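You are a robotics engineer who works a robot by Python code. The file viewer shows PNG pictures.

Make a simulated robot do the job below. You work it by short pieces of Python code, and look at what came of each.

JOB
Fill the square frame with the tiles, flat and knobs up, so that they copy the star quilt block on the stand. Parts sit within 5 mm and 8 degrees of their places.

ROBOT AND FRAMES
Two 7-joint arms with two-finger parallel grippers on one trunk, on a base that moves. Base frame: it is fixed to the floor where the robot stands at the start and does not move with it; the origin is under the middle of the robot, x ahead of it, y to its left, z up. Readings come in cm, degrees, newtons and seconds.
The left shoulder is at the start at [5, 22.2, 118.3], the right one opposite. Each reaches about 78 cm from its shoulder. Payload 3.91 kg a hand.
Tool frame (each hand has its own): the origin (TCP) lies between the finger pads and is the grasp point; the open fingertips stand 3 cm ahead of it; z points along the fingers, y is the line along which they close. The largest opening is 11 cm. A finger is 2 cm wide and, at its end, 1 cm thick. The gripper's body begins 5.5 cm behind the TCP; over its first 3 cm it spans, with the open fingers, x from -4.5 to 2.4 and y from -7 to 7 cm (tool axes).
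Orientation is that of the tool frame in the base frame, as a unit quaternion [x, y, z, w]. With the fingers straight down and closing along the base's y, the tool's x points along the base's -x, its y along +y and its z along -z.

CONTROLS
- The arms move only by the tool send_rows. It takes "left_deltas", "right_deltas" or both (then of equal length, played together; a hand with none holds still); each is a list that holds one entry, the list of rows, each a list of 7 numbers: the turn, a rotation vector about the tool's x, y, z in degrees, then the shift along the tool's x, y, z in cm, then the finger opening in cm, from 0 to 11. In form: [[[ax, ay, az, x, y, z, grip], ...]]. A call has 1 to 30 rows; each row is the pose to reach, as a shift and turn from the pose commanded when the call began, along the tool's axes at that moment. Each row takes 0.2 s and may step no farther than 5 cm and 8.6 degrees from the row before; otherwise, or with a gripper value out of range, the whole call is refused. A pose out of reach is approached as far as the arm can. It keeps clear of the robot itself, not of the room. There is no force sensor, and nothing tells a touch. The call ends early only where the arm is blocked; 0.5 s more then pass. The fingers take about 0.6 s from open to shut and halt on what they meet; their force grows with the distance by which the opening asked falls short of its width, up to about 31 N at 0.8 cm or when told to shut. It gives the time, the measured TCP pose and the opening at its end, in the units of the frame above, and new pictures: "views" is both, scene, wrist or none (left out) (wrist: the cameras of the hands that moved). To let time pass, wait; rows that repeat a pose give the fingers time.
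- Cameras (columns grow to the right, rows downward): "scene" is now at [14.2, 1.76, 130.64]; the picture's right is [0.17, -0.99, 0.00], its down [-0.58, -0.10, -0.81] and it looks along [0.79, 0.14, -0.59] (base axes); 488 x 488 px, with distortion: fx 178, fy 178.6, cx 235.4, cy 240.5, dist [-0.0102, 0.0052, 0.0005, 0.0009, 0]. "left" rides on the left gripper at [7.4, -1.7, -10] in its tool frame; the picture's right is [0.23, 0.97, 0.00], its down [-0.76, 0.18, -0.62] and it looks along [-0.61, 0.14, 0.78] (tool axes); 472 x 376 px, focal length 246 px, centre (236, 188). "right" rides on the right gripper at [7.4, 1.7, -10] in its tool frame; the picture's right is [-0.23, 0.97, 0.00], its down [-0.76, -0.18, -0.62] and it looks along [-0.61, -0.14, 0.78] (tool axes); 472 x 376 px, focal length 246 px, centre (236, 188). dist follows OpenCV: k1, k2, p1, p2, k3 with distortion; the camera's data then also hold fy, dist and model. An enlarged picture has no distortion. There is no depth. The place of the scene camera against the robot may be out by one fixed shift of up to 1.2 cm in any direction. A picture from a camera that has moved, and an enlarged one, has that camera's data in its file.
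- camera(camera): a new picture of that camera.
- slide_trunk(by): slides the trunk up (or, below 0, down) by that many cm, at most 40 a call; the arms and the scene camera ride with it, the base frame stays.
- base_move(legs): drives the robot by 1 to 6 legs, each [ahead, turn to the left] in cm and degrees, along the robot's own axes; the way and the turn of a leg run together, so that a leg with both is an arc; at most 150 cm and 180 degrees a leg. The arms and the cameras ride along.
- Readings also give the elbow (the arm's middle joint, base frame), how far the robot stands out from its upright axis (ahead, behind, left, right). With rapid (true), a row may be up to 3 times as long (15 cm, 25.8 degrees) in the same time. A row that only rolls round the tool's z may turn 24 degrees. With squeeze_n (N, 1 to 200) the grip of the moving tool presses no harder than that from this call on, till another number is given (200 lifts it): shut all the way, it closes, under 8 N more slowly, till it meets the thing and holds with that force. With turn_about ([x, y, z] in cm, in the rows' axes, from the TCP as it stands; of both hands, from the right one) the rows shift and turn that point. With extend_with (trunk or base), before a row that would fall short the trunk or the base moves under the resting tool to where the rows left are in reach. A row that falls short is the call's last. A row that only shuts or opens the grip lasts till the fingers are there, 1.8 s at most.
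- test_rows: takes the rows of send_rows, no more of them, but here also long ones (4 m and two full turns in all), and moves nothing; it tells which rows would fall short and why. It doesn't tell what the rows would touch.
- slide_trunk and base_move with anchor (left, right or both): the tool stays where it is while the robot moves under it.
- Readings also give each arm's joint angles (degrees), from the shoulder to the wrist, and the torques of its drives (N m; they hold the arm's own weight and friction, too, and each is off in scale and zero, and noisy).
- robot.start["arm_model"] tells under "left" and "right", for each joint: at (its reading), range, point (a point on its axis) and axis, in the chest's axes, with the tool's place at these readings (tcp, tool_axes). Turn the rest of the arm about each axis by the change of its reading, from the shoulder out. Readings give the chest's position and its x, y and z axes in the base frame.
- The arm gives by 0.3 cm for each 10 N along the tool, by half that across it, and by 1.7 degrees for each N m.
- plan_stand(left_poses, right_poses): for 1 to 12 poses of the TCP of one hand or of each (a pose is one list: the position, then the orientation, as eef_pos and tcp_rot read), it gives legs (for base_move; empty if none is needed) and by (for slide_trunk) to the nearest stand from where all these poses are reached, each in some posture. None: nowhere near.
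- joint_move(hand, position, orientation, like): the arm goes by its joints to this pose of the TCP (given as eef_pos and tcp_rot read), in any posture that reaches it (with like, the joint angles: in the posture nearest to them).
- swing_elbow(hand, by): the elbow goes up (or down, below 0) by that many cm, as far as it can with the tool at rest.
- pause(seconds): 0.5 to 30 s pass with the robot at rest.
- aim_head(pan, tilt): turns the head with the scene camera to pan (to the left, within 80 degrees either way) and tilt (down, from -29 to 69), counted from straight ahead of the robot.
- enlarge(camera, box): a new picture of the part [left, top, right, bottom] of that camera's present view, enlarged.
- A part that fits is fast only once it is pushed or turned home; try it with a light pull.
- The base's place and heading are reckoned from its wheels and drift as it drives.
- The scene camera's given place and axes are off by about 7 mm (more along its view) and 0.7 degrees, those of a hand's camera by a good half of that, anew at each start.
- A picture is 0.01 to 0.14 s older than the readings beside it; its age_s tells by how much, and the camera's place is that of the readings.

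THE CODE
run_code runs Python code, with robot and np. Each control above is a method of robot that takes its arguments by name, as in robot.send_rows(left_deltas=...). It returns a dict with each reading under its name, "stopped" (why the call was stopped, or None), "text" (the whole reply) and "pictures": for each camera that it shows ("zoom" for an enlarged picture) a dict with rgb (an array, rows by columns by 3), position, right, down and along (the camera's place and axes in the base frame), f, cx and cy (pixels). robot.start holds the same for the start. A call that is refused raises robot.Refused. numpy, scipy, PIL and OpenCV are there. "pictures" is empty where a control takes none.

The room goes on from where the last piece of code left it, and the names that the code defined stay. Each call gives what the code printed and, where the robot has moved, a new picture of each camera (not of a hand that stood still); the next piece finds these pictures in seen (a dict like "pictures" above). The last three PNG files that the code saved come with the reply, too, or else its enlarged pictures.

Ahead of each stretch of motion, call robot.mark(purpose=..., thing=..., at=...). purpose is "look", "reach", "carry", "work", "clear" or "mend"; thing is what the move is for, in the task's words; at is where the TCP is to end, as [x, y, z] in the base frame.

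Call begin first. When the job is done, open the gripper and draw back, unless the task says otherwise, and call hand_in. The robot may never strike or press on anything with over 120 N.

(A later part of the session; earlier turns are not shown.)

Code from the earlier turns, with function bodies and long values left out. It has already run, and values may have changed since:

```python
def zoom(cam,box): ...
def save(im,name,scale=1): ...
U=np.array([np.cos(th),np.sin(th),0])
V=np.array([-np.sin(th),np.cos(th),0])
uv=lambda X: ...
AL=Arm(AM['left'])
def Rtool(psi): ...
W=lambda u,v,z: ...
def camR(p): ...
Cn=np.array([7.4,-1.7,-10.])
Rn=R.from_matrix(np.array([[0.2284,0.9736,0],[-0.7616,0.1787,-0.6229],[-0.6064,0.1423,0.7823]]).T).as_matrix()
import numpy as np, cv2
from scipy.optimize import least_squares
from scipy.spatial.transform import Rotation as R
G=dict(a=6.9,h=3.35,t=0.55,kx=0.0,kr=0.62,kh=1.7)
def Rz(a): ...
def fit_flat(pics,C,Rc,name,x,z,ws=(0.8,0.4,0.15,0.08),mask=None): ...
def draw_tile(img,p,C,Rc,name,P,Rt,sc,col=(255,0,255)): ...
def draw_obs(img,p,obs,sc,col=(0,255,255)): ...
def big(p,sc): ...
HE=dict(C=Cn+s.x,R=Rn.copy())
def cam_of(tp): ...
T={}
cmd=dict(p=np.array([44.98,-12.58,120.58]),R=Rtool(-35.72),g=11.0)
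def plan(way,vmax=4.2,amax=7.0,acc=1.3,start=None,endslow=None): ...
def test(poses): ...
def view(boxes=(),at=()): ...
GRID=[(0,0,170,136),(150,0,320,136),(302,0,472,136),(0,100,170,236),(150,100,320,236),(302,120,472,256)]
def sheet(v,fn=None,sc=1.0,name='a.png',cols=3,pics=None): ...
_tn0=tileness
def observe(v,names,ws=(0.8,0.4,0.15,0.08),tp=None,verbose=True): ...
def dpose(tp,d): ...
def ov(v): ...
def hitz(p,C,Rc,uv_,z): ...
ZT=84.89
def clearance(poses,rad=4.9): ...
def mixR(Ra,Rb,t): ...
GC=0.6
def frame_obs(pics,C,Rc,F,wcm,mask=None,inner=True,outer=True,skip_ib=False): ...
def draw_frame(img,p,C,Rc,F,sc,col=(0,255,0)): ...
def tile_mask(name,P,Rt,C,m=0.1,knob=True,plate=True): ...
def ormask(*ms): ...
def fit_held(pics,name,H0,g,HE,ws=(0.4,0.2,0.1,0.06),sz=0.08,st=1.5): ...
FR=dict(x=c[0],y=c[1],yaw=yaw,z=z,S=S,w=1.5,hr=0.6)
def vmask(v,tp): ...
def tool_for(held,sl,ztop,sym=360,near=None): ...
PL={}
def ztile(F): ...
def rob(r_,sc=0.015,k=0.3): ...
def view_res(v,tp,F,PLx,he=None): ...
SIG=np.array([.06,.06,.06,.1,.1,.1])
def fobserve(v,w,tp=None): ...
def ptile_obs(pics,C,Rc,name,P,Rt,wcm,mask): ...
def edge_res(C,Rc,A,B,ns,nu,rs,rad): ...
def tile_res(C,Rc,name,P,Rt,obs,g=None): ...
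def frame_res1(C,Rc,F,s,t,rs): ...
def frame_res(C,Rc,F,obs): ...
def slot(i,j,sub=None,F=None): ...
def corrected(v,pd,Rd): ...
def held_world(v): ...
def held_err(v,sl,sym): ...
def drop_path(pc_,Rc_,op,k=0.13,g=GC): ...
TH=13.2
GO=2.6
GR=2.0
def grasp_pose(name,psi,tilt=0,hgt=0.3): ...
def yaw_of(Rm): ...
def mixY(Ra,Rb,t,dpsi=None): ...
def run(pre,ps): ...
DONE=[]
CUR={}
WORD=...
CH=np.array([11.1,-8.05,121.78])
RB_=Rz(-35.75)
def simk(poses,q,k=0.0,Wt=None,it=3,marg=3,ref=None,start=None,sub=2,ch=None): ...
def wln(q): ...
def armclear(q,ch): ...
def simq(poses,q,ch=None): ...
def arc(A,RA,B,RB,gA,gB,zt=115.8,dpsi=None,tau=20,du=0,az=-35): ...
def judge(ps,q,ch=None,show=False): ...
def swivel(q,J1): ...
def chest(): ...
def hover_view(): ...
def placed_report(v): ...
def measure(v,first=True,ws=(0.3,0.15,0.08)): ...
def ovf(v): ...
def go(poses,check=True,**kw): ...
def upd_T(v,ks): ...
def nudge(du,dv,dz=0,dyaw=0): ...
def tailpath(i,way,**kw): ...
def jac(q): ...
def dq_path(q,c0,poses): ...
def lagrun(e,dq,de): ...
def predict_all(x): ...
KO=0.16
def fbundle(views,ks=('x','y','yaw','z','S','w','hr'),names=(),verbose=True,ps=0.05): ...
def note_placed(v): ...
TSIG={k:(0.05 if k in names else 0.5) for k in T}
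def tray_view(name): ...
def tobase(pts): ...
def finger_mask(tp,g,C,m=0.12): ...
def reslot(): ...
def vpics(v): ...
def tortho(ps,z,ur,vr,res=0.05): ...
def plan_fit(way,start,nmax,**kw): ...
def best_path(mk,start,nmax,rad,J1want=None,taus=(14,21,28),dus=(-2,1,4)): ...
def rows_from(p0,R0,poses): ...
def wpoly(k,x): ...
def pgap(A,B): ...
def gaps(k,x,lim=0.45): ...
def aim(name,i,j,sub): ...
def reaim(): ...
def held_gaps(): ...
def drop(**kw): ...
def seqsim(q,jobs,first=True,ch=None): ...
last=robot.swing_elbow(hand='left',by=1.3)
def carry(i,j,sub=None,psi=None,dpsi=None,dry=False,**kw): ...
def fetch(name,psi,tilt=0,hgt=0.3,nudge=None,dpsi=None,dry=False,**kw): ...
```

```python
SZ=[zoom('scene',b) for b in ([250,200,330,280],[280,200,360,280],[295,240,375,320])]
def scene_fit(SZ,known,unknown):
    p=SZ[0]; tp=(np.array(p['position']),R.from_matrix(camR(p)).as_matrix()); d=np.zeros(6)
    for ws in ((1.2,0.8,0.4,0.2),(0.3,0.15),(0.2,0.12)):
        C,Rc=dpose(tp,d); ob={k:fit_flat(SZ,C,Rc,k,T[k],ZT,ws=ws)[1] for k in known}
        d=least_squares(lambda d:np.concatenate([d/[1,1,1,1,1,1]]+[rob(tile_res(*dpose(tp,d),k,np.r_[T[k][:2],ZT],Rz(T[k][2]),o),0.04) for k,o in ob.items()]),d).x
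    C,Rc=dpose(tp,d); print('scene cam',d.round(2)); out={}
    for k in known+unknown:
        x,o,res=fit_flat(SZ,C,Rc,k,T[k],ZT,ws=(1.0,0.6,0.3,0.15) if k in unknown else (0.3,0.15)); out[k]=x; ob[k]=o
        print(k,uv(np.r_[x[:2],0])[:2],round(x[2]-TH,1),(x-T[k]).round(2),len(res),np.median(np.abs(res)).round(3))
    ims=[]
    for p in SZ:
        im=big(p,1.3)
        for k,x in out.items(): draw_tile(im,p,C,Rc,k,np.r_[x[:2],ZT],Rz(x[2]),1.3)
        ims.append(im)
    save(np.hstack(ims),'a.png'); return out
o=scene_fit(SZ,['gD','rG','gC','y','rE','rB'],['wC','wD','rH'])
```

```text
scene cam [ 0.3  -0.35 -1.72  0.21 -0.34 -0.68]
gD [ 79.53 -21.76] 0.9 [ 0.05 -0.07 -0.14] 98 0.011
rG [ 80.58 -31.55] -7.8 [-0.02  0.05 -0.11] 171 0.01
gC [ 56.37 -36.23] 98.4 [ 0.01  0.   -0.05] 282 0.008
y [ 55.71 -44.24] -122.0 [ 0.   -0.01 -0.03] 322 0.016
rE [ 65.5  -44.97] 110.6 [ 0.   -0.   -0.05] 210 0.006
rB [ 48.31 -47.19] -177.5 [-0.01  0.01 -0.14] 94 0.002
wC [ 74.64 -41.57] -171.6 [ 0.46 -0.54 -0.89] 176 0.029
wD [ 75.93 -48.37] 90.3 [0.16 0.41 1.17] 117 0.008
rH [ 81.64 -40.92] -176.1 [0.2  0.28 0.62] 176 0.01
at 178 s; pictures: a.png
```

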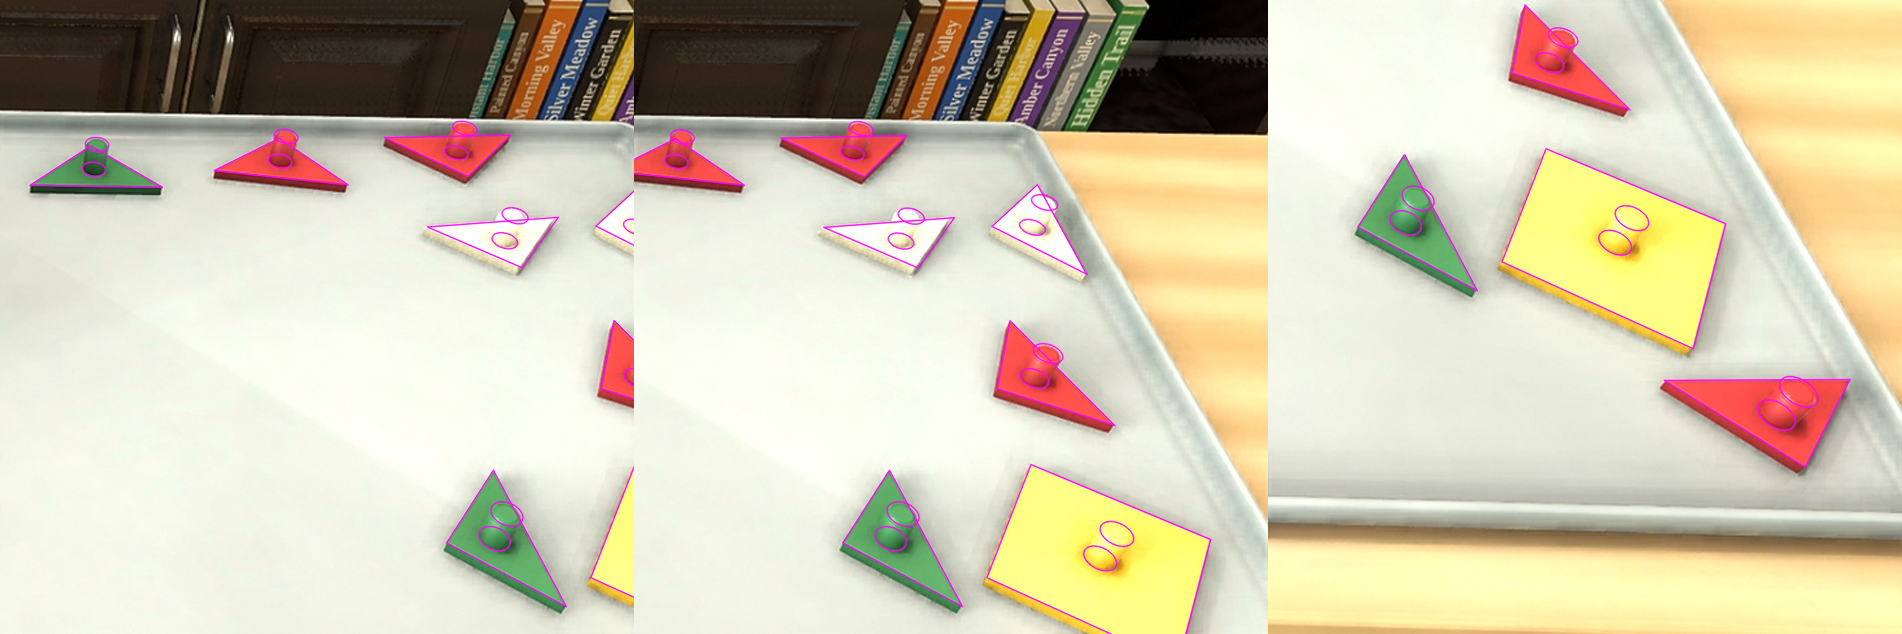

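```python
for k in ('wC','wD','rH'): T[k]=o[k].copy(); TSIG[k]=0.25
T['wC'][:2]-=0.1*U[:2]
jobsM=[('wD',-89.7,15,(0,-1,90),None,None),('wC',-171.6,0,(-1,0,0),None,None),('rH',3.9,12,(0,-1,180),None,None),('rG',-7.8,4,(0,-1,0),None,None),('rE',20.6,0,(-1,0,90),None,None),
 ('rB',-87.5,0,(-1,0,-90),None,None),('gC',-81.6,0,(-1,0,180),None,None),('gD',0.9,0,(0,-1,-90),None,None),('y',13,7,(0,0,None),None,None)]
qn=np.radians(last['left_joint angles'])
for dv_ in (-13.5,):
    ch=chest()+dv_*V; print('shoulder',uv(RB_@np.array([5,22.22,0])+ch))
    # lift and swing to a high pose over the tray, in the present stand
    Hh=W(66,-22,108); RH=Rtool(TH-70); B,RB=cmd['p'],cmd['R']
    way=arc(W(66,-30,88),RH,B,RB,GO,GR,tau=21,du=1)[::-1][:4]+[(Hh,RH,GO)]
    ps=plan_fit(way,dict(p=B,R=RB,g=GR),28); q1,mg,ac=judge(ps,qn,chest()); print(len(ps),np.degrees(q1).round(0),mg,ac,clearance(ps,0),uv(RB_@AL.fk(q1)[2][3]+chest()))
    A,RA=grasp_pose('wD',-89.7,15); ps=plan([(A+[0,0,3.5],RA,GO),(A,RA,GO)],start=dict(p=Hh+dv_*V,R=RH,g=GO)); q2,mg,ac=judge(ps,q1,ch); print(np.degrees(q2).round(0),mg,ac)
    seqsim(q2,jobsM,ch=ch)
```

```text
shoulder [ 29.01 -13.05 121.64]
22 [  89.   62.  -79.   92.   90. -100.    9.] [ 61.  28.  23.  41.  70.  15. 158.] 7.7 4.6 [ 58.43   5.37 121.84]
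[ 71.  31. -78.  31.  90. -66. -45.] [ 81.  54.  68.  29.  74.  16. 127.] 17.3
wD 
    carry n26 psi -89 q[ 120.  117. -124.   33.  102.  -83. -123.] mg[50. 28. 23. 31. 55. 13. 49.] arm 3.6
wC fetch n28 q[  68.   38.  -74.   45.   76.  -79. -116.] mg[53. 28. 26. 33. 61. 11. 41.] arm 4.3 
    carry n28 psi 1 q[ 105.  134. -113.   52.   89.  -74.  -30.] mg[65. 11. 34. 45. 61. 21. 56.] arm 8.9
rH fetch n28 q[ 68.  31. -66.  29.  61. -72.  51.] mg[ 66.  11.  35.  27.  60.  25. 110.] arm 8.7 
    carry n27 psi 1 q[ 102.  125. -120.   58.   99.  -58.  -18.] mg[ 68.  19.  27.  30.  60.  26. 109.] arm 5.5
rG fetch n26 q[ 61.  49. -62.  47.  71. -78.  37.] mg[ 70.  19.  29.  45.  59.  26. 127.] arm 5.8 
    carry n27 psi 1 q[  97.  126. -119.   62.   99.  -64.  -16.] mg[ 73.  17.  28.  47.  57.  25. 128.] arm 5.9
rE fetch n29 q[ 56.  37. -58.  69.  62. -89.  94.] mg[75. 16. 30. 37. 56. 14. 76.] arm 6.2 
    carry n27 psi 1 q[  99.  130. -119.   55.   98.  -69.  -26.] mg[71. 13. 28. 35. 52. 13. 76.] arm 8.2
rB fetch n29 q[ 53.  34. -68.  97.  60. -93.  18.] mg[ 73.  11.  31.  16.  53.  10. 139.] arm 8.3 
    carry n28 psi 1 q[ 106.  123. -124.   34.  102.  -72.  -39.] mg[ 64.  10.  23.  16.  50.   9. 132.] arm 8.3
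gC fetch n29 q[ 42.  55. -57. 106.  64. -89.  10.] mg[ 67.  10.  26.  20.  49.  17. 131.] arm 7.3 
    carry n27 psi 1 q[ 101.  121. -128.   38.  109.  -68.  -35.] mg[ 69.  10.  19.  20.  47.  17. 133.] arm 7.5
gD fetch n26 q[ 41.  59. -36.  58.  66. -85.  38.] mg[ 72.  22.  22.  38.  46.  20. 129.] arm 6.6 
    carry n25 psi -89 q[  97.  114. -131.   42.  116.  -65. -116.] mg[73. 24. 16. 40. 46. 20. 56.] arm 5.1
y fetch n28 q[-68. 161.  25.  95. 108. -37. 119.] mg[ -2. -14.  20.  18.  43.  31.  53.] arm 5.7 
    carry n27 psi 46 q[  99.  113. -138.   34.  121.  -59.   11.] mg[ -1. -13.   9.  18.  41.  43.  54.] arm 5.9
at 178 s; pictures: none, as the robot has not moved
```

```python
nd=Rz(FR['yaw'])@np.array([-0.04,0.12,-0.02]); B,RB=cmd['p']+nd,cmd['R']; v=CUR['v']
Hh=W(66,-22,107); RH=Rtool(TH-70)
way=arc(W(66,-30,88),RH,B,RB,GO,GR,tau=21,du=1)[::-1][:4]+[(Hh,RH,GO)]
ps=plan_fit(way,dict(p=B,R=RB,g=GR),28); print(judge(ps,np.radians(last['left_joint angles']),chest())[1:],clearance(ps,0))
robot.mark(purpose='reach',thing='white triangle tile',at=grasp_pose('wD',-89.7,15)[0].tolist())
run([(B,RB,cmd['g']),(B,RB,GR)],ps); note_placed(v); PL['gB'][:2]+=0.5*nd[:2]; CUR.clear()
def high_view(ws=(0.6,0.3,0.15,0.1),sig=SIG,ks=None):
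    v=view(GRID+[(80,40,250,176),(230,50,400,186)]); ks=ks or [k for k in T if k not in DONE]
    tp=v['tool']; d=np.zeros(6)
    for it in range(2):
        o=observe(v,ks,ws=ws if it==0 else (0.3,0.15,0.08),tp=dpose(tp,d),verbose=False); good=[k for k in o if TSIG[k]<0.21]
        s=least_squares(lambda d:np.concatenate([d/sig]+[rob(tile_res(*cam_of(dpose(tp,d)),k,np.r_[T[k][:2],ZT],Rz(T[k][2]),v['obs'][k]),0.3 if it==0 else 0.03) for k in good]),d); d=s.x
    v['fit']=dpose(tp,d); o=observe(v,ks,ws=(0.4,0.2,0.1),verbose=False); v['seen']=o
    print('dv',d.round(2),{k:(x-T[k]).round(2).tolist() for k,x in o.items()}); sheet(v,ov(v),1.0,pics=v['z'][:6]); return v
vh0=high_view()
```

```text
(array([ 61.,  28.,  23.,  41.,  70.,  16., 158.]), np.float64(7.6)) 4.6
t 183.3 stopped None dp [-0.24 -0.09 -0.06] dR [ 0.05  0.1  -0.02] grip 2.61 elbow uvz [ 58.56   5.69 121.5 ] q [87.5, 62.6, -78.7, 92.9, 89.4, -99.1, 9.1] chest z 121.76
view 42 est-cmd [-0.19 -0.04 -0.07] [ 0.08  0.1  -0.02]
dv [-0.05  0.01  0.08  0.08  0.05  0.02] {'rB': [0.01, -0.02, -0.04], 'y': [0.01, -0.01, -0.04], 'gC': [-0.0, 0.01, -0.05], 'gD': [0.0, -0.02, 0.01], 'wC': [0.12, 0.2, 0.25]}
at 183 s; pictures: scene, left, a.png
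```

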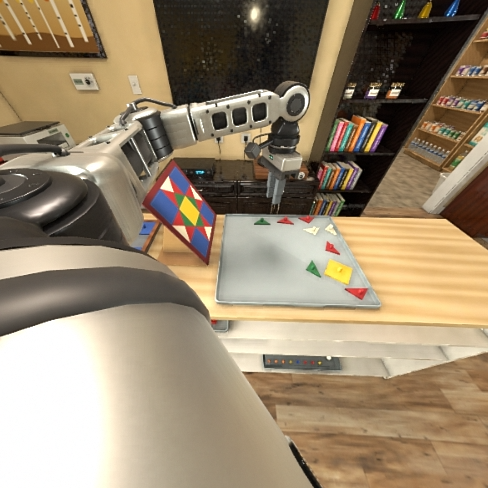

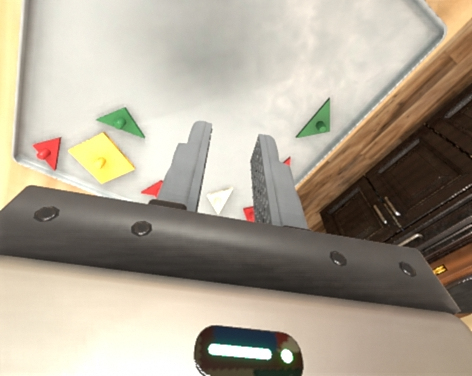

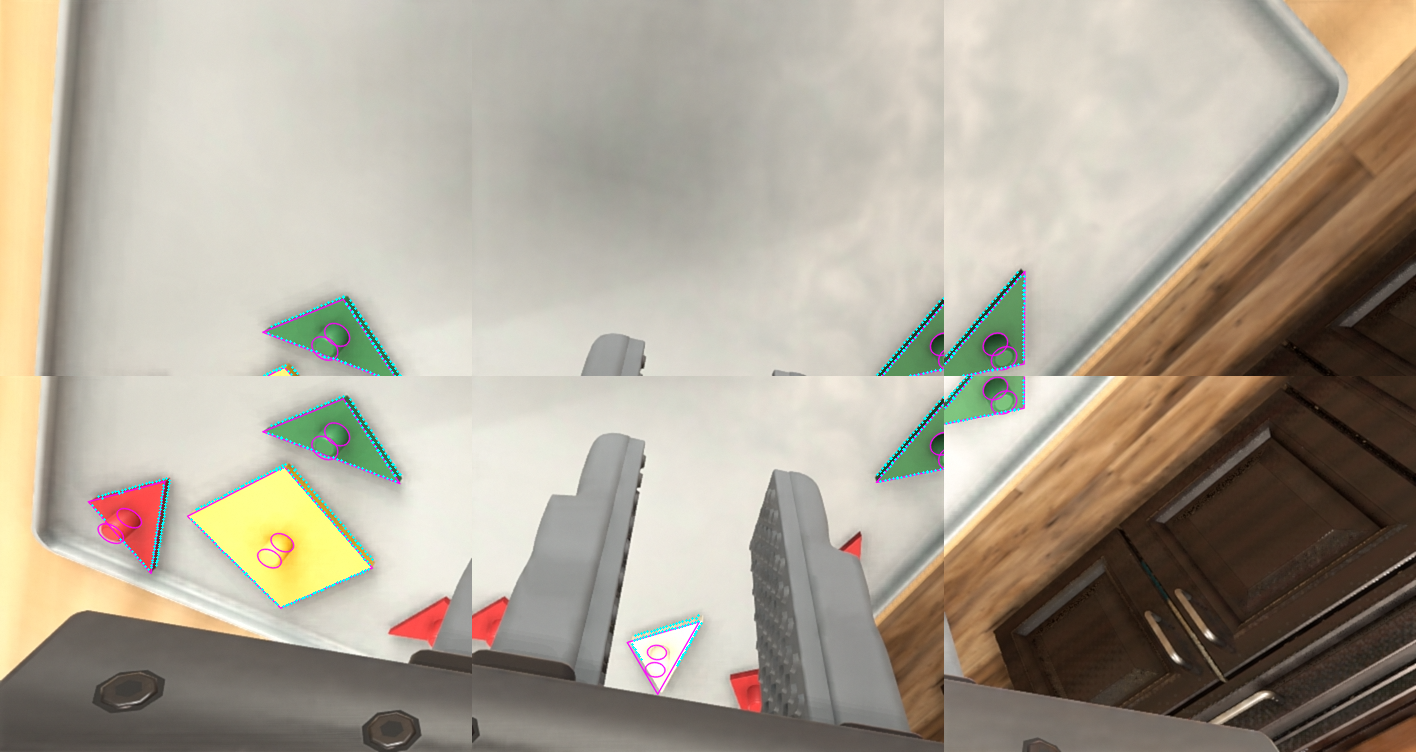

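```python
r0=last; print(r0['robot x, y, heading'],r0['chest position'])
robot.mark(purpose='reach',thing='white triangle tile',at=grasp_pose('wD',-89.7,15)[0].tolist())
last=robot.base_move(legs=[[0,-39],[13.5,0],[0,39]]); print(last['text'])
```

```text
[10.98, -8.22, -35.7] [11.11, -8.02, 121.76]
clock: 188.6
left_eef_pos: [72.59, -20.75, 107.05]
left_tcp_rot: [0.485, 0.874, 0.0, -0.001]
left_gripper_width: 2.61
left_joint angles: [87.3, 62.6, -78.6, 92.9, 89.3, -99.1, 9.2]
left_joint torques: [9.85, 0.82, 6.0, 0.45, 0.13, 0.04, -0.09]
left_elbow: [59.91, 4.65, 121.36]
right_eef_pos: [37.08, -54.42, 117.02]
right_tcp_rot: [0.319, 0.948, 0.001, 0.0]
right_gripper_width: 11.0
right_joint angles: [109.7, 39.0, -85.7, 109.0, -69.8, 100.4, -107.5]
right_joint torques: [12.58, -0.82, 4.31, -1.79, 0.14, 0.06, -0.01]
right_elbow: [13.14, -69.14, 130.25]
trunk travel left (down, up): [-46.0, 2.3]
robot x, y, heading: [14.48, -21.26, -37.2]
stands out: [50.8, 29.3, 54.2, 45.3]
chest position: [14.57, -20.95, 121.68]
chest axes: [[0.7968, -0.6043, 0.0001], [0.6043, 0.7968, -0.0002], [0.0, 0.0003, 1.0]]
head pan, tilt: [51.9, 44.9]
at 189 s; pictures: scene, right, left
```

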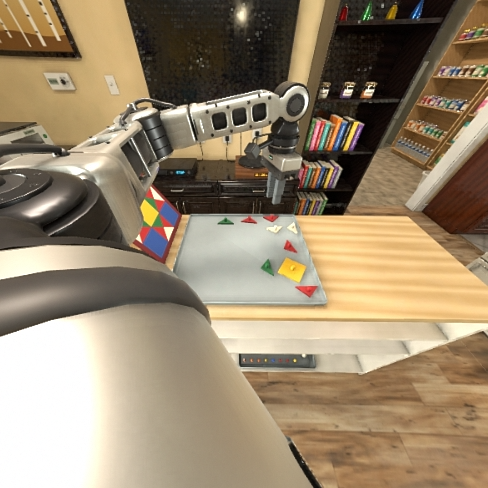

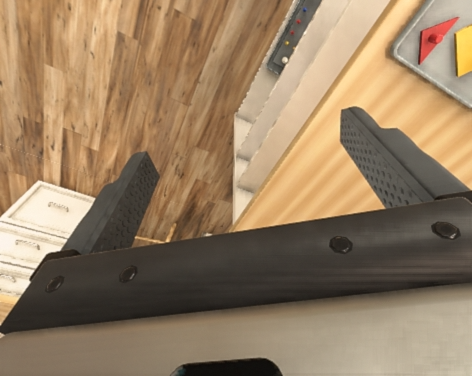

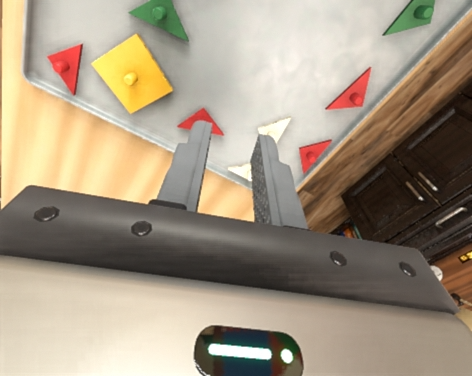

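```python
b0=np.array(r0['robot x, y, heading']); b1=np.array(last['robot x, y, heading'])
Mo=(Rz(b1[2]-b0[2]),np.r_[b1[:2],0]-Rz(b1[2]-b0[2])@np.r_[b0[:2],0])
cmd_old=dict(cmd); CH_old=CH.copy(); RB_old=RB_.copy()
cmd.update(p=Mo[0]@cmd_old['p']+Mo[1],R=Mo[0]@cmd_old['R'])
WT=[np.eye(3),np.zeros(3)]   # my map <- the readings' frame
def pose(r,hand='left'): return WT[0]@np.array(r[hand+'_eef_pos'])+WT[1],WT[0]@R.from_quat(r[hand+'_tcp_rot']).as_matrix()
def tool_est(r,p):
    a,Ra=pose(r); Rb=R.from_matrix(WT[0]@camR(p)@Rn.T).as_matrix()
    Rm=R.from_matrix([Ra,Rb]).mean().as_matrix(); b=WT[0]@p['position']+WT[1]-Rm@Cn
    return (a+b)/2,Rm
vh1=high_view(ws=(1.6,1.0,0.5,0.25,0.12),sig=np.array([2,2,.06,.1,.1,2]))
f0,f1=vh0['fit'],vh1['fit']; Rm=f1[1]@f0[1].T; print(np.degrees(R.from_matrix(Rm).as_rotvec()),b1[2]-b0[2],f1[0]-f0[0])
```

```text
view 43 est-cmd [-0.26  0.21 -0.05] [0.01 0.11 0.15]
dv [-0.11  0.12 -0.06  0.08 -0.    0.03] {'rB': [0.0, -0.0, -0.18], 'y': [-0.01, 0.0, -0.1], 'gC': [0.01, 0.01, 0.11], 'rE': [0.03, -0.02, -0.08], 'gD': [0.03, -0.07, -0.11], 'rG': [-0.02, 0.04, -0.16], 'wC': [0.11, 0.18, 0.27], 'rH': [0.02, -0.03, 0.16], 'wD': [-0.04, -0.05, -0.05]}
[-0.08237895 -0.04191177 -1.31824505] -1.5 [  3.39240194 -14.21545096  -0.11475166]
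at 189 s; pictures: a.png
```

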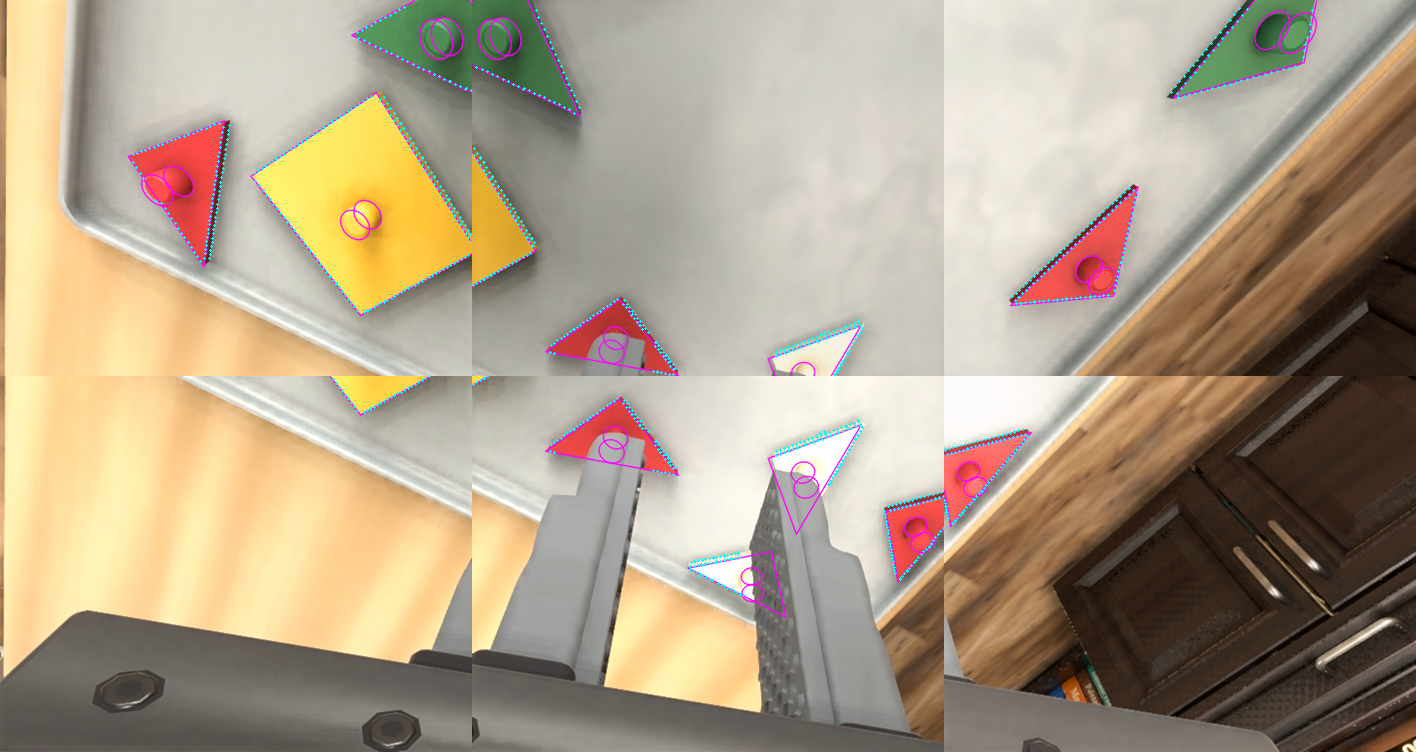

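```python
Mt=Rz(-1.32); tt=np.r_[(f1[0]-Mt@f0[0])[:2],0]
cmd.update(p=Mt@cmd_old['p']+tt,R=Mt@cmd_old['R']); CH=Mt@CH_old+tt; RB_=Mt@RB_old
WT[1]=np.array([-0.06,0.11,0.]); print('shoulder',uv(RB_@np.array([5,22.22,0])+CH),'fit-cmd',(f1[0]-cmd['p']).round(2))
for k in ('wC','rH','wD'): T[k]=vh1['seen'][k].copy(); TSIG[k]=0.1
def report(r):
    p,Rm=pose(r); e=np.degrees(R.from_matrix(Rm@cmd['R'].T).as_rotvec())
    print('t',r['clock'],'stopped',r['stopped'],'dp',(p-cmd['p']).round(2),'dR',e.round(2),'grip',r['left_gripper_width'],'elbow uvz',uv(np.array(r['left_elbow'])),'q',r['left_joint angles'],'chest z',r['chest position'][2])
def best_path(mk,start,nmax,rad,taus=(12,19,26),dus=(-2,1,4)):
    q=np.radians(last['left_joint angles']); res=[]
    for tau in taus:
        for du in dus:
            ps=plan_fit(mk(tau,du),start,nmax,endslow=0.8); qe,mg,ac=judge(ps,q,chest()); c=clearance(ps,rad)
            m2=mg.copy(); m2[3]+=5
            cost=np.sum(np.maximum(13-m2,0)**2)*0.1+max(4-ac,0)**2+3*max(2.6-c,0)**2+0.03*tau+0.1*abs(du)+0.2*len(ps)+5*(len(ps)>nmax)+0.2*max((115 if rad else 76)-np.degrees(qe[0]),0)
            res.append((cost,tau,du,ps,qe,mg,ac,c))
    cost,tau,du,ps,qe,mg,ac,c=min(res,key=lambda r:r[0])
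    print('tau',tau,'du',du,'rows',len(ps),'q end',np.degrees(qe).round(0),'margins',mg,'arm clear',ac,'hand clear',c,'J1 range',np.degrees([min(r[4][0] for r in res),max(r[4][0] for r in res)]).round(0))
    assert ac>2.0 and c>1.9 and mg.min()>2
    return ps
A,RA=grasp_pose('wD',-89.7,15,0.22); ps=plan([(A+[0,0,3.5],RA,GO),(A,RA,GO)],endslow=0.8)
qe,mg,ac=judge(ps,np.radians(last['left_joint angles']),chest()); print(len(ps),np.degrees(qe).round(0),mg,ac,test(ps))
assert mg[3]>24
robot.mark(purpose='reach',thing='white triangle tile',at=A.tolist())
go(ps); CUR.update(name='wD',psi=-89.7,tilt=15,hgt=0.22); CUR['v']=tray_view('wD')
```

```text
shoulder [ 29.59 -13.32 121.78] fit-cmd [-0.24 -0.02 -0.11]
11 [ 70.  35. -77.  36.  89. -66. -42.] [ 83.  58.  68.  34.  75.  17. 130.] 17.7 every row is in reach
t 191.0 stopped None dp [-0.1  -0.22  0.07] dR [-0.15  0.07  0.25] grip 2.61 elbow uvz [ 56.94 -22.24 113.25] q [69.4, 34.9, -76.6, 37.3, 88.9, -65.8, -40.8] chest z 121.73
view 44 est-cmd [-0.07 -0.15  0.02] [-0.21  0.06  0.16]
dv [-0.09  0.09 -0.06  0.02 -0.   -0.03] {'rE': [0.06, -0.06, -0.22], 'wC': [0.02, -0.08, -0.01], 'rH': [-0.02, 0.02, -0.21], 'wD': [0.09, -0.04, 0.39]}
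tile in tool [0.196 0.251 3.407]
at 191 s; pictures: scene, left, a.png
```

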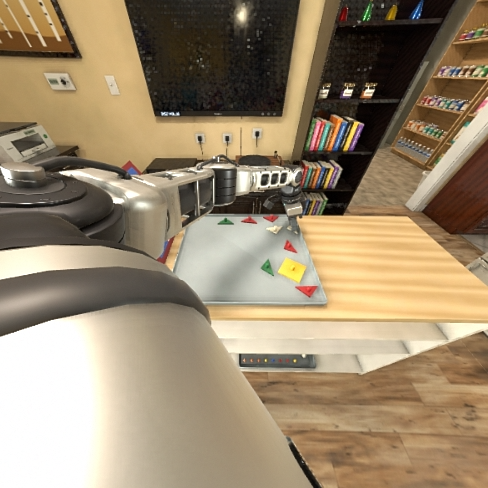

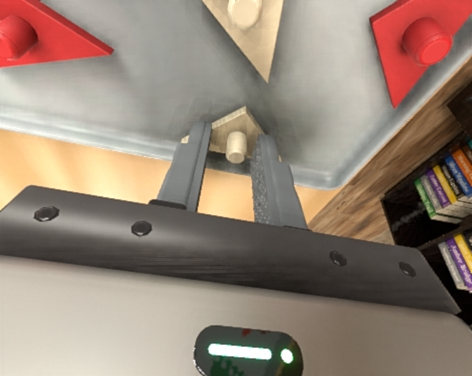

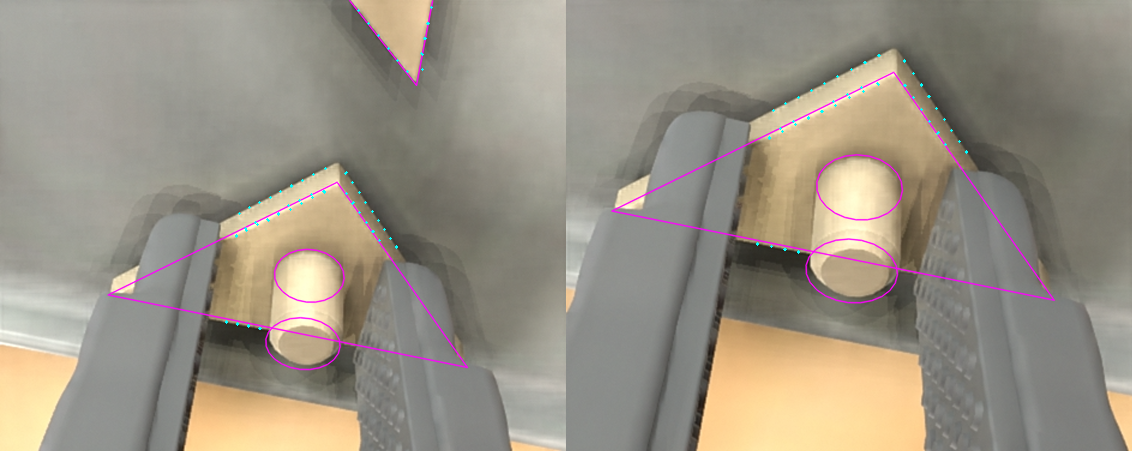

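```python
carry(0,-1,sub=90)
```

```text
aim shift [-0.05 -0.03] gaps {'bB': 0.15, 'bC': 0.14, 'rail': 0.04} entry {'bB': 0.11, 'bC': 0.13, 'rail': 0.23}
corr [0.   0.25 0.  ] psi at frame -89.4
tau 19 du 1 rows 26 q end [ 114.  119. -119.   36.  102.  -84. -122.] margins [56. 26. 28. 34. 53. 13. 50.] arm clear 4.4 hand clear 2.6 J1 range [112. 117.]
t 197.6 stopped None dp [-0.24 -0.05 -0.07] dR [0.04 0.02 0.01] grip 1.07 elbow uvz [ 42.43  12.23 115.23] q [116.0, 120.8, -117.5, 36.7, 99.1, -84.6, -121.7] chest z 121.86
view 45 est-cmd [-0.31 -0.01 -0.06] [0.02 0.02 0.01]
held moved [ 0.07   0.025  0.031  0.316  0.089 -0.735] sd [0.037 0.009 0.052 0.607 0.439 0.291] [(0, 1, 59), (1, 0, 10), (2, 1, 48), (2, 0, 35)] 0.0014
fit-cmd [-0.499  0.079 -0.117] [0.05 0.12 0.2 ] dv [-0.19  0.09 -0.06  0.02  0.1   0.18] sd [0.016 0.017 0.009 0.083 0.057 0.068]
 rails [(0, 'it', 28, -0.006), (0, 'ot', 24, -0.006), (2, 'it', 23, -0.0), (2, 'ot', 20, -0.008), (3, 'ib', 4, 0.001), (3, 'it', 70, 0.01), (3, 'ot', 72, 0.001)]
 placed (du,dv,dyaw,n,res) {'bB': [-0.03, 0.02, 0.1, 193, 0.005], 'bC': [-0.03, 0.0, 0.0, 222, 0.002], 'rC': [0.07, -0.05, 0.0, 48, 0.002], 'gB': [0.13, -0.07, 0.3, 27, 0.034]}
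ERR [-0.495  0.463  1.163 -0.538  0.426  0.014]
aim shift [-0.03 -0.02] gaps {'bB': 0.15, 'bC': 0.14, 'rail': 0.05} entry {'bB': 0.15, 'bC': 0.14, 'rail': 0.24}
ERR [-0.517  0.45   1.163 -0.538  0.426  0.014]
at 198 s; pictures: scene, left, a.png, b.png
```

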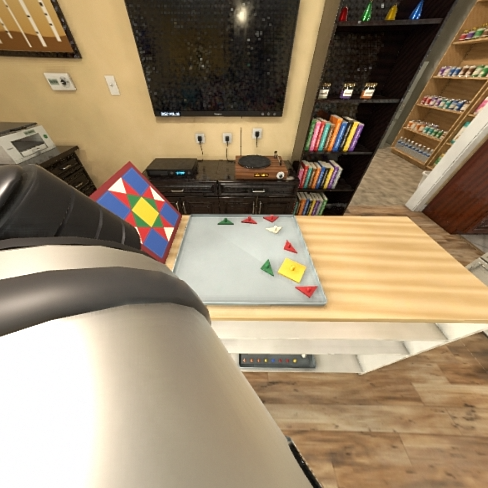

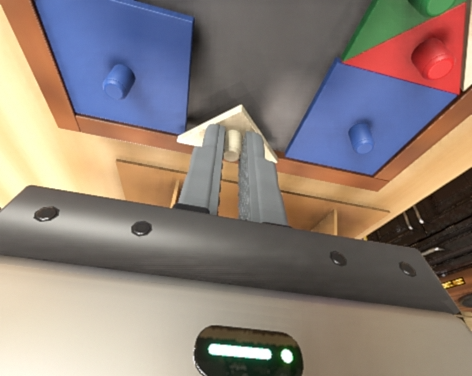

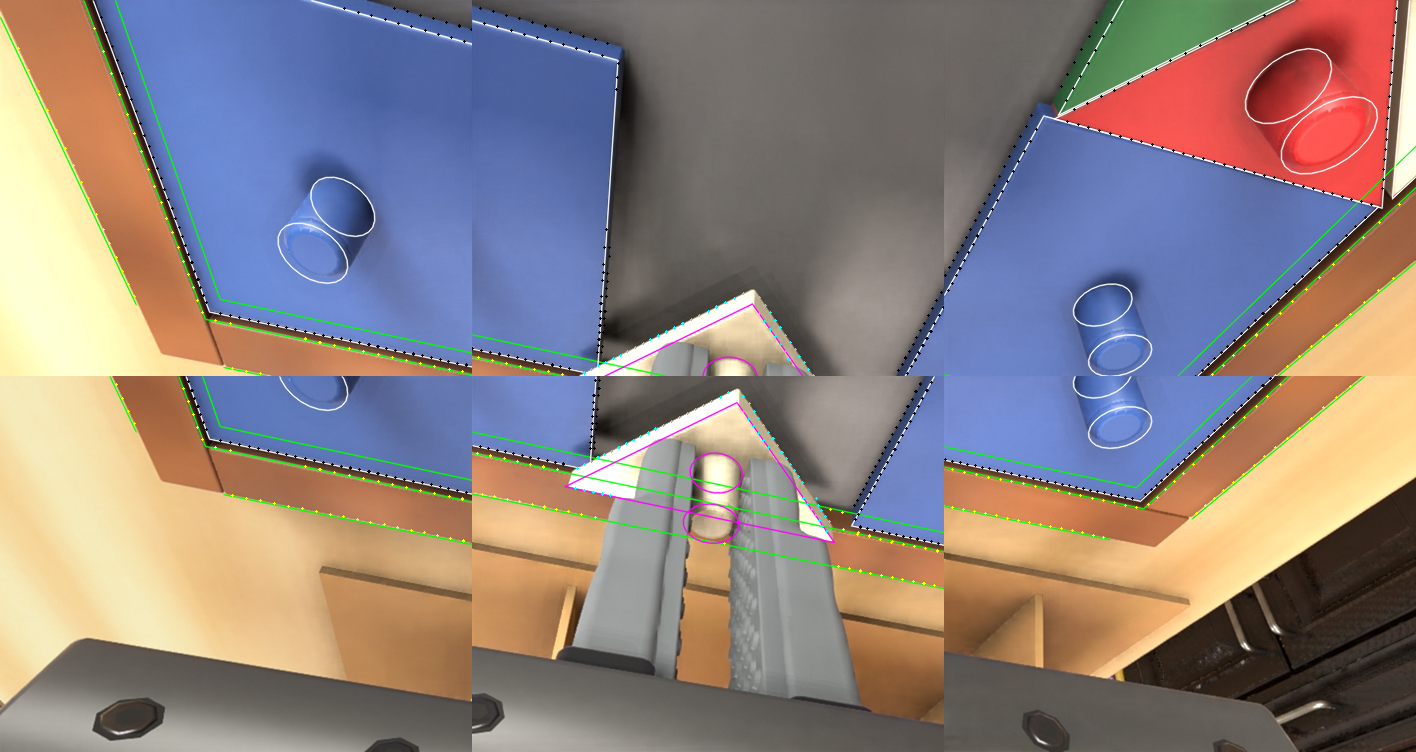

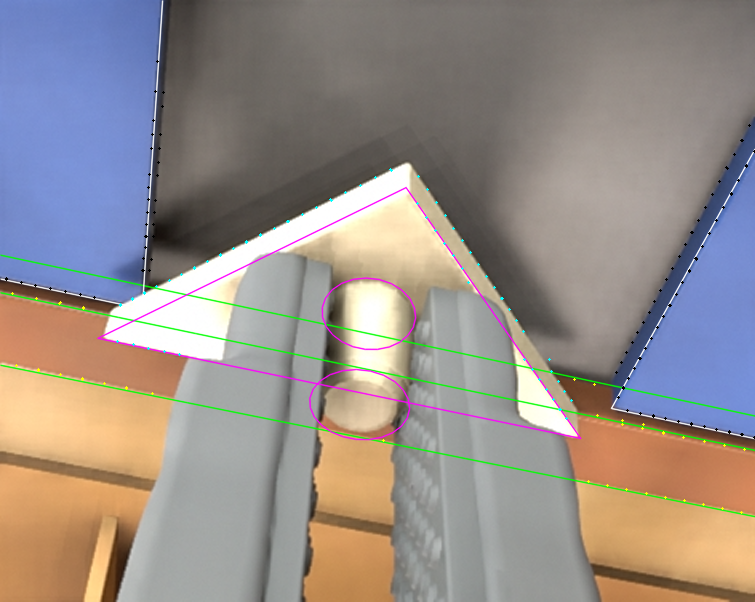

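```python
Mc=Rz(0.17); c_=np.array([72,-25,0.]); tc=c_-Mc@c_
cmd.update(p=Mc@cmd['p']+tc+[-0.1,0,0],R=Mc@cmd['R']); CH=Mc@CH+tc; RB_=Mc@RB_; WT[0]=Mc@WT[0]; WT[1]=Mc@WT[1]+tc
CUR['v']['cmd']=(cmd['p'].copy(),cmd['R'].copy())
def lower(hh=0.85,k=None):
    v=CUR['v']; pd,Rd=tool_for(v['held'][1],CUR['sl'],ztile(FR)+hh,CUR['sym']); pc_,Rc_=corrected(v,pd,Rd); pc_=pc_+CUR['op']*(KO if k is None else k)
    d=pc_-cmd['p']; robot.mark(purpose='carry',thing=WORD[CUR['name'][0]],at=(pc_-[0,0,hh]).tolist())
    go([(cmd['p']+d*[0.75,0.75,0.35],Rc_,GC),(pc_,Rc_,GC)]); CUR['held']=v['held'][1]
    v=hover_view(); CUR['v']=v; measure(v,first=False); reaim(); held_gaps(); sheet(v,ovf(v),1.6,pics=[v['z'][6]],name='b.png')
lower()
```

```text
t 198.9 stopped None dp [-0.11 -0.13 -0.02] dR [ 0.06 -0.07 -0.05] grip 1.07 elbow uvz [ 42.71  12.39 114.66] q [117.4, 120.4, -118.5, 36.3, 99.0, -83.9, -121.0] chest z 121.86
view 46 est-cmd [-0.07 -0.13 -0.12] [-0.01 -0.12 -0.01]
held moved [ 0.002 -0.001  0.003  0.042  0.015 -0.031] sd [0.015 0.007 0.019 0.282 0.256 0.206] [(0, 1, 62), (0, 0, 36), (1, 0, 10), (2, 1, 53), (2, 0, 35)] 0.0019
fit-cmd [-0.115  0.027 -0.134] [-0.   -0.04  0.09] dv [-0.04  0.15 -0.01  0.01  0.08  0.11] sd [0.016 0.018 0.011 0.087 0.058 0.068]
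 rails [(0, 'it', 28, -0.007), (0, 'ot', 24, -0.008), (2, 'it', 21, -0.002), (2, 'ot', 11, -0.007), (3, 'ib', 8, -0.003), (3, 'it', 72, 0.009), (3, 'ot', 68, 0.002)]
 placed (du,dv,dyaw,n,res) {'bB': [-0.04, 0.01, 0.1, 132, 0.002], 'bC': [-0.04, 0.01, 0.1, 230, 0.002], 'rC': [0.05, -0.04, 0.1, 46, 0.002], 'gB': [0.11, -0.05, 0.3, 21, 0.004]}
ERR [ 0.083  0.077  0.837  0.037 -0.103  0.098]
aim shift [-0.04 -0.02] gaps {'bB': 0.15, 'bC': 0.15, 'rail': 0.05} entry {'bB': 0.15, 'bC': 0.15, 'rail': 0.24}
ERR [ 0.091  0.077  0.837  0.037 -0.103  0.098]
gaps now {'bB': 0.24, 'bC': 0.05, 'rail': 0.13}
at 199 s; pictures: scene, left, b.png
```

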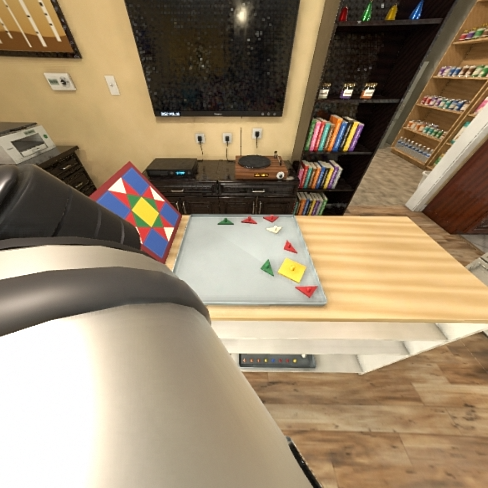

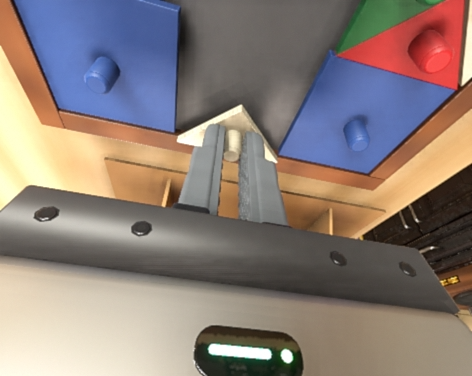

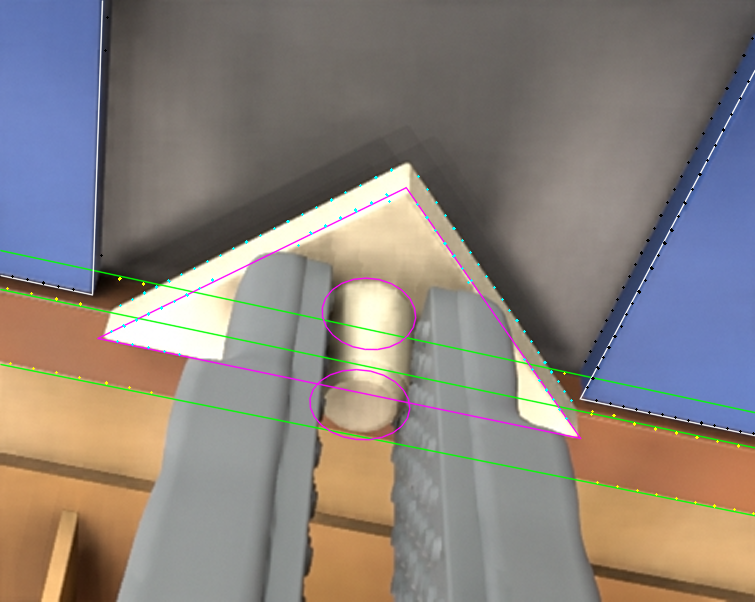

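```python
def drop_path(pc_,Rc_,op,k=0.13,g=GC):
    o=op*k; h0=cmd['p'][2]-pc_[2]; ps=[]
    for hh,f in ((1.45,1),(0.9 if h0>1.14 else h0-0.12,1),(0.5,1),(0.22,0.9),(0.08,0.45),(0.0,0.0)):
        if hh<h0-0.1 and (hh<1.4 or h0>1.7): ps.append((pc_+o*f+[0,0,hh],Rc_,g))
    return ps
drop(dz=-0.03,extra=(-0.03,-0.03,0))
```

```text
drop [-0.08 -0.14 -0.87] [ 0.07  0.12 -0.04]
t 200.1 stopped None dp [-0.02 -0.07  0.13] dR [ 0.23 -0.22  0.16] grip 1.07 elbow uvz [ 42.99  12.36 114.43] q [118.6, 120.7, -119.8, 36.1, 98.6, -83.1, -121.3] chest z 121.87
view 47 est-cmd [-0.06 -0.11  0.01] [ 0.16 -0.23  0.11]
held moved [-0.002 -0.002  0.002  0.026  0.016 -0.098] sd [0.015 0.007 0.019 0.278 0.254 0.204] [(0, 1, 62), (0, 0, 43), (1, 0, 10), (2, 1, 53), (2, 0, 36)] 0.0015
fit-cmd [-0.138  0.083  0.009] [ 0.17 -0.12  0.17] dv [-0.08  0.19 -0.    0.01  0.11  0.07] sd [0.017 0.017 0.011 0.084 0.057 0.07 ]
 rails [(0, 'it', 26, -0.004), (0, 'ot', 22, -0.009), (2, 'it', 22, 0.001), (2, 'ot', 11, -0.013), (3, 'it', 63, 0.006), (3, 'ot', 70, 0.001)]
 placed (du,dv,dyaw,n,res) {'bB': [-0.05, -0.0, 0.2, 146, 0.003], 'bC': [-0.04, 0.0, 0.1, 221, 0.002], 'rC': [0.05, -0.05, 0.1, 35, 0.002], 'gB': [0.11, -0.05, 0.3, 25, 0.004]}
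ERR [-0.029  0.037  0.113 -0.022 -0.097 -0.131]
gaps now {'bB': 0.12, 'bC': 0.17, 'rail': 0.09}
at 200 s; pictures: scene, left, a.png
```

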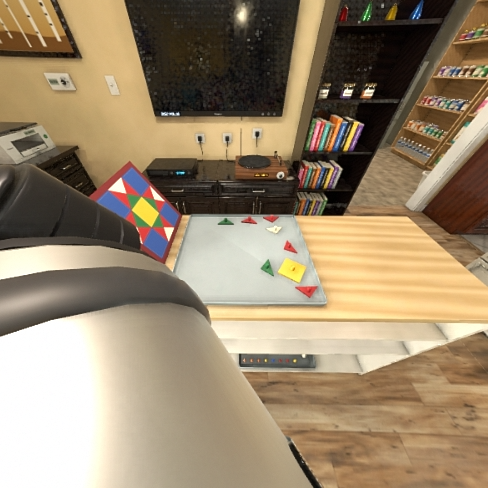

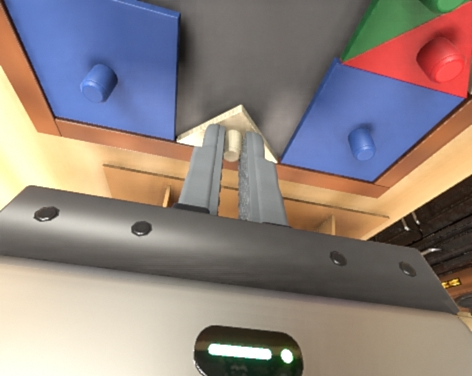

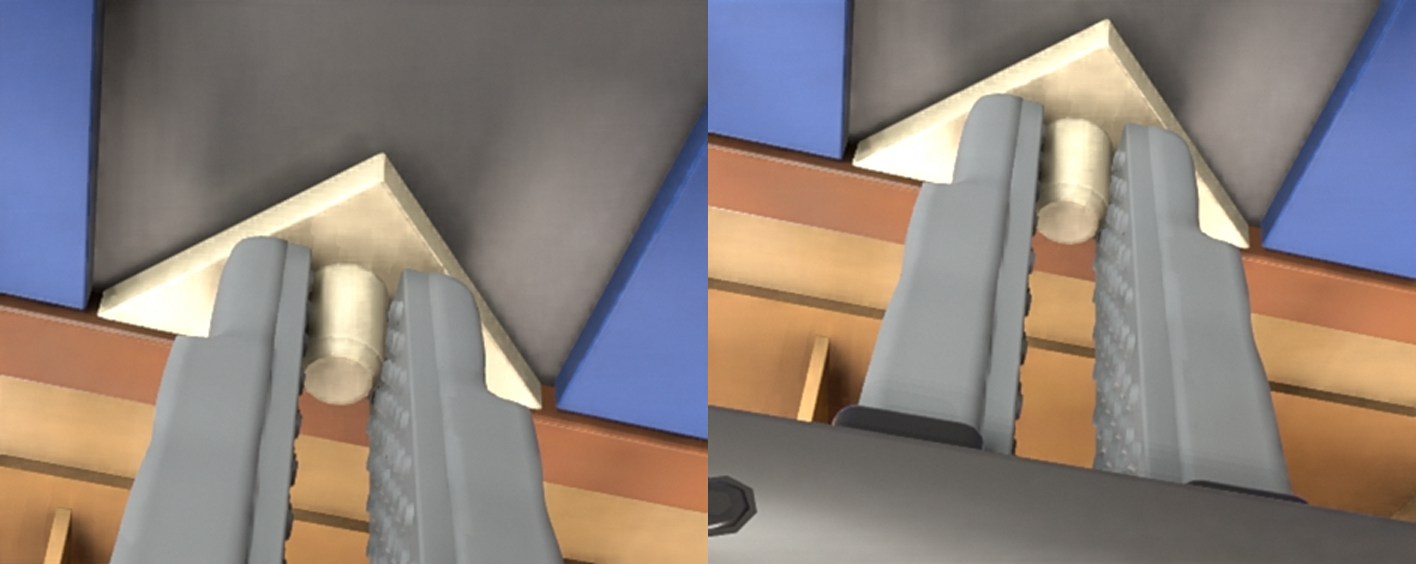

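```python
fetch('wC',-171.3,nudge=(0.02,-0.07,-0.1))
```

```text
tau 26 du -2 rows 28 q end [  70.   41.  -81.   48.   82.  -77. -114.] margins [53. 25. 29. 34. 59. 13. 44.] arm clear 4.0 hand clear 3.9 J1 range [66. 70.]
t 206.6 stopped None dp [-0.14 -0.3  -0.1 ] dR [-0.22 -0.04  0.06] grip 2.53 elbow uvz [ 57.53 -18.92 113.44] q [68.2, 40.9, -76.6, 48.9, 78.5, -78.3, -113.8] chest z 121.71
view 48 est-cmd [-0.05 -0.28 -0.16] [-0.21 -0.08  0.04]
dv [-0.03  0.03  0.    0.01  0.   -0.  ] {'wC': [-0.0, -0.18, 0.25], 'rH': [0.1, 0.01, 0.34]}
tile in tool [ 0.089 -0.054  3.138]
at 207 s; pictures: scene, left, a.png
```

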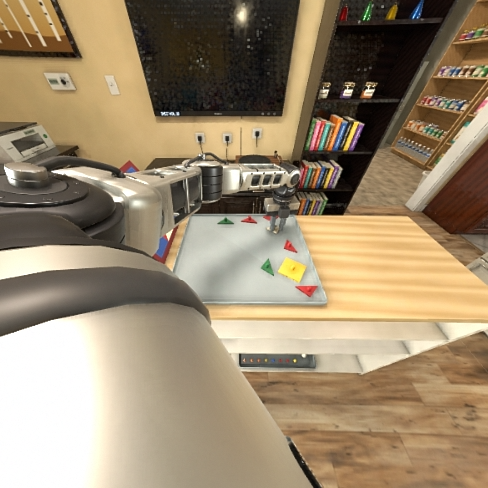

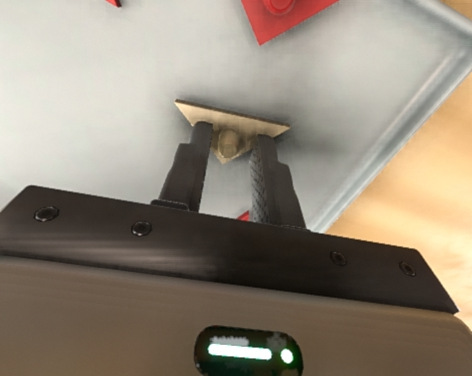

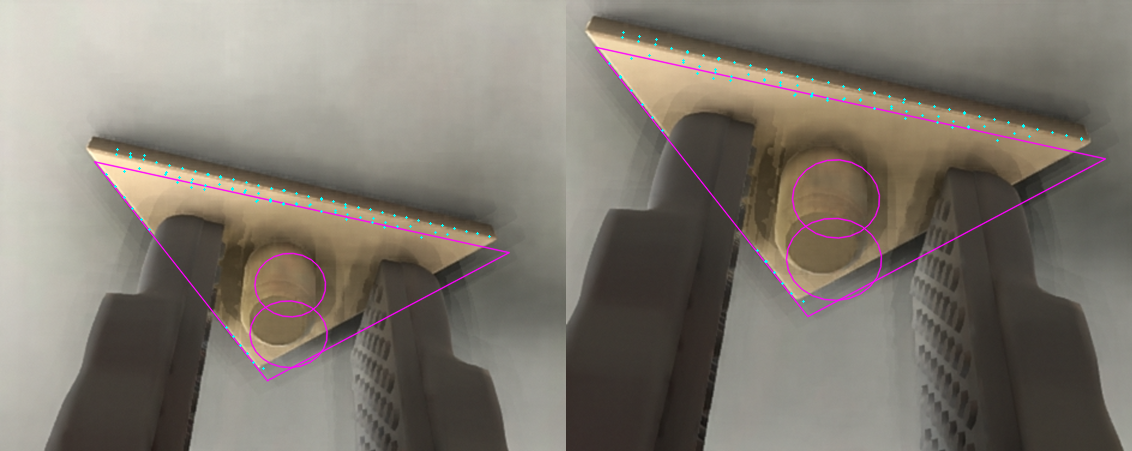

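```python
def tileness(rgb,col,grey=(198,195,188)):
    if col!='w': return _tn0(rgb,col,grey)
    x=np.asarray(rgb,float)+2; S=x.sum(-1); cr=(x[...,0]-x[...,2])/S; rg=(x[...,0]-x[...,1])/S
    thr=np.interp(S,[250,450,650],[0.085,0.06,0.026])
    cream=np.clip((cr-thr)/0.02,0,1)*np.clip((0.13-rg)/0.03,0,1)*np.clip((0.32-cr)/0.05,0,1)*np.clip((S-120)/60,0,1)
    return np.maximum(cream,np.clip((np.minimum(x[...,0],x[...,1])-234)/14,0,1))
v=CUR['v']; C,Rc=cam_of(v['fit']); pts=np.array([hitz(v['z'][1],C,Rc,np.array(q)/1.2,ZT) for q in ((263,364),(87,147),(496,241))])
print([np.linalg.norm(pts[i]-pts[j]).round(2) for i,j in ((0,1),(0,2),(1,2))])
cen=pts.mean(0); d=pts[0]-cen; yaw=np.degrees(np.arctan2(d[1],d[0])); T['wC']=np.r_[(cen+d/np.linalg.norm(d)*G['kx'])[:2],yaw]
tp=v['fit']; H0=(tp[1].T@(np.r_[T['wC'][:2],ZT]-tp[0]),tp[1].T@Rz(yaw))
Hn,x,sd,hobs,res=fit_held(v['z'],'wC',H0,2.53,HE,ws=(0.12,0.07),sz=0.07,st=0.2); print(H0[0].round(2),Hn[0].round(2),x.round(2),sd.round(2),[(e,l,len(r_)) for e,l,r_ in hobs],np.median(np.abs(res)))
v['inhand']=Hn
def fn(im,p,sc): draw_tile(im,p,HE['C'],HE['R'],'wC',*Hn,sc); draw_obs(im,p,hobs,sc)
sheet(v,fn,1.2,cols=2,pics=[v['z'][1],v['z'][3]])
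```

```text
[np.float64(4.7), np.float64(4.57), np.float64(6.64)]
[ 0.31 -0.23  3.14] [ 0.28 -0.26  3.16] [ 0.03 -0.04 -0.03 -0.    0.01 -1.15] [0.02 0.01 0.04 0.2  0.19 0.17] [(0, 0, 26), (1, 1, 90), (1, 0, 85), (2, 0, 28)] 0.0015513668623054842
at 207 s; pictures: a.png
```

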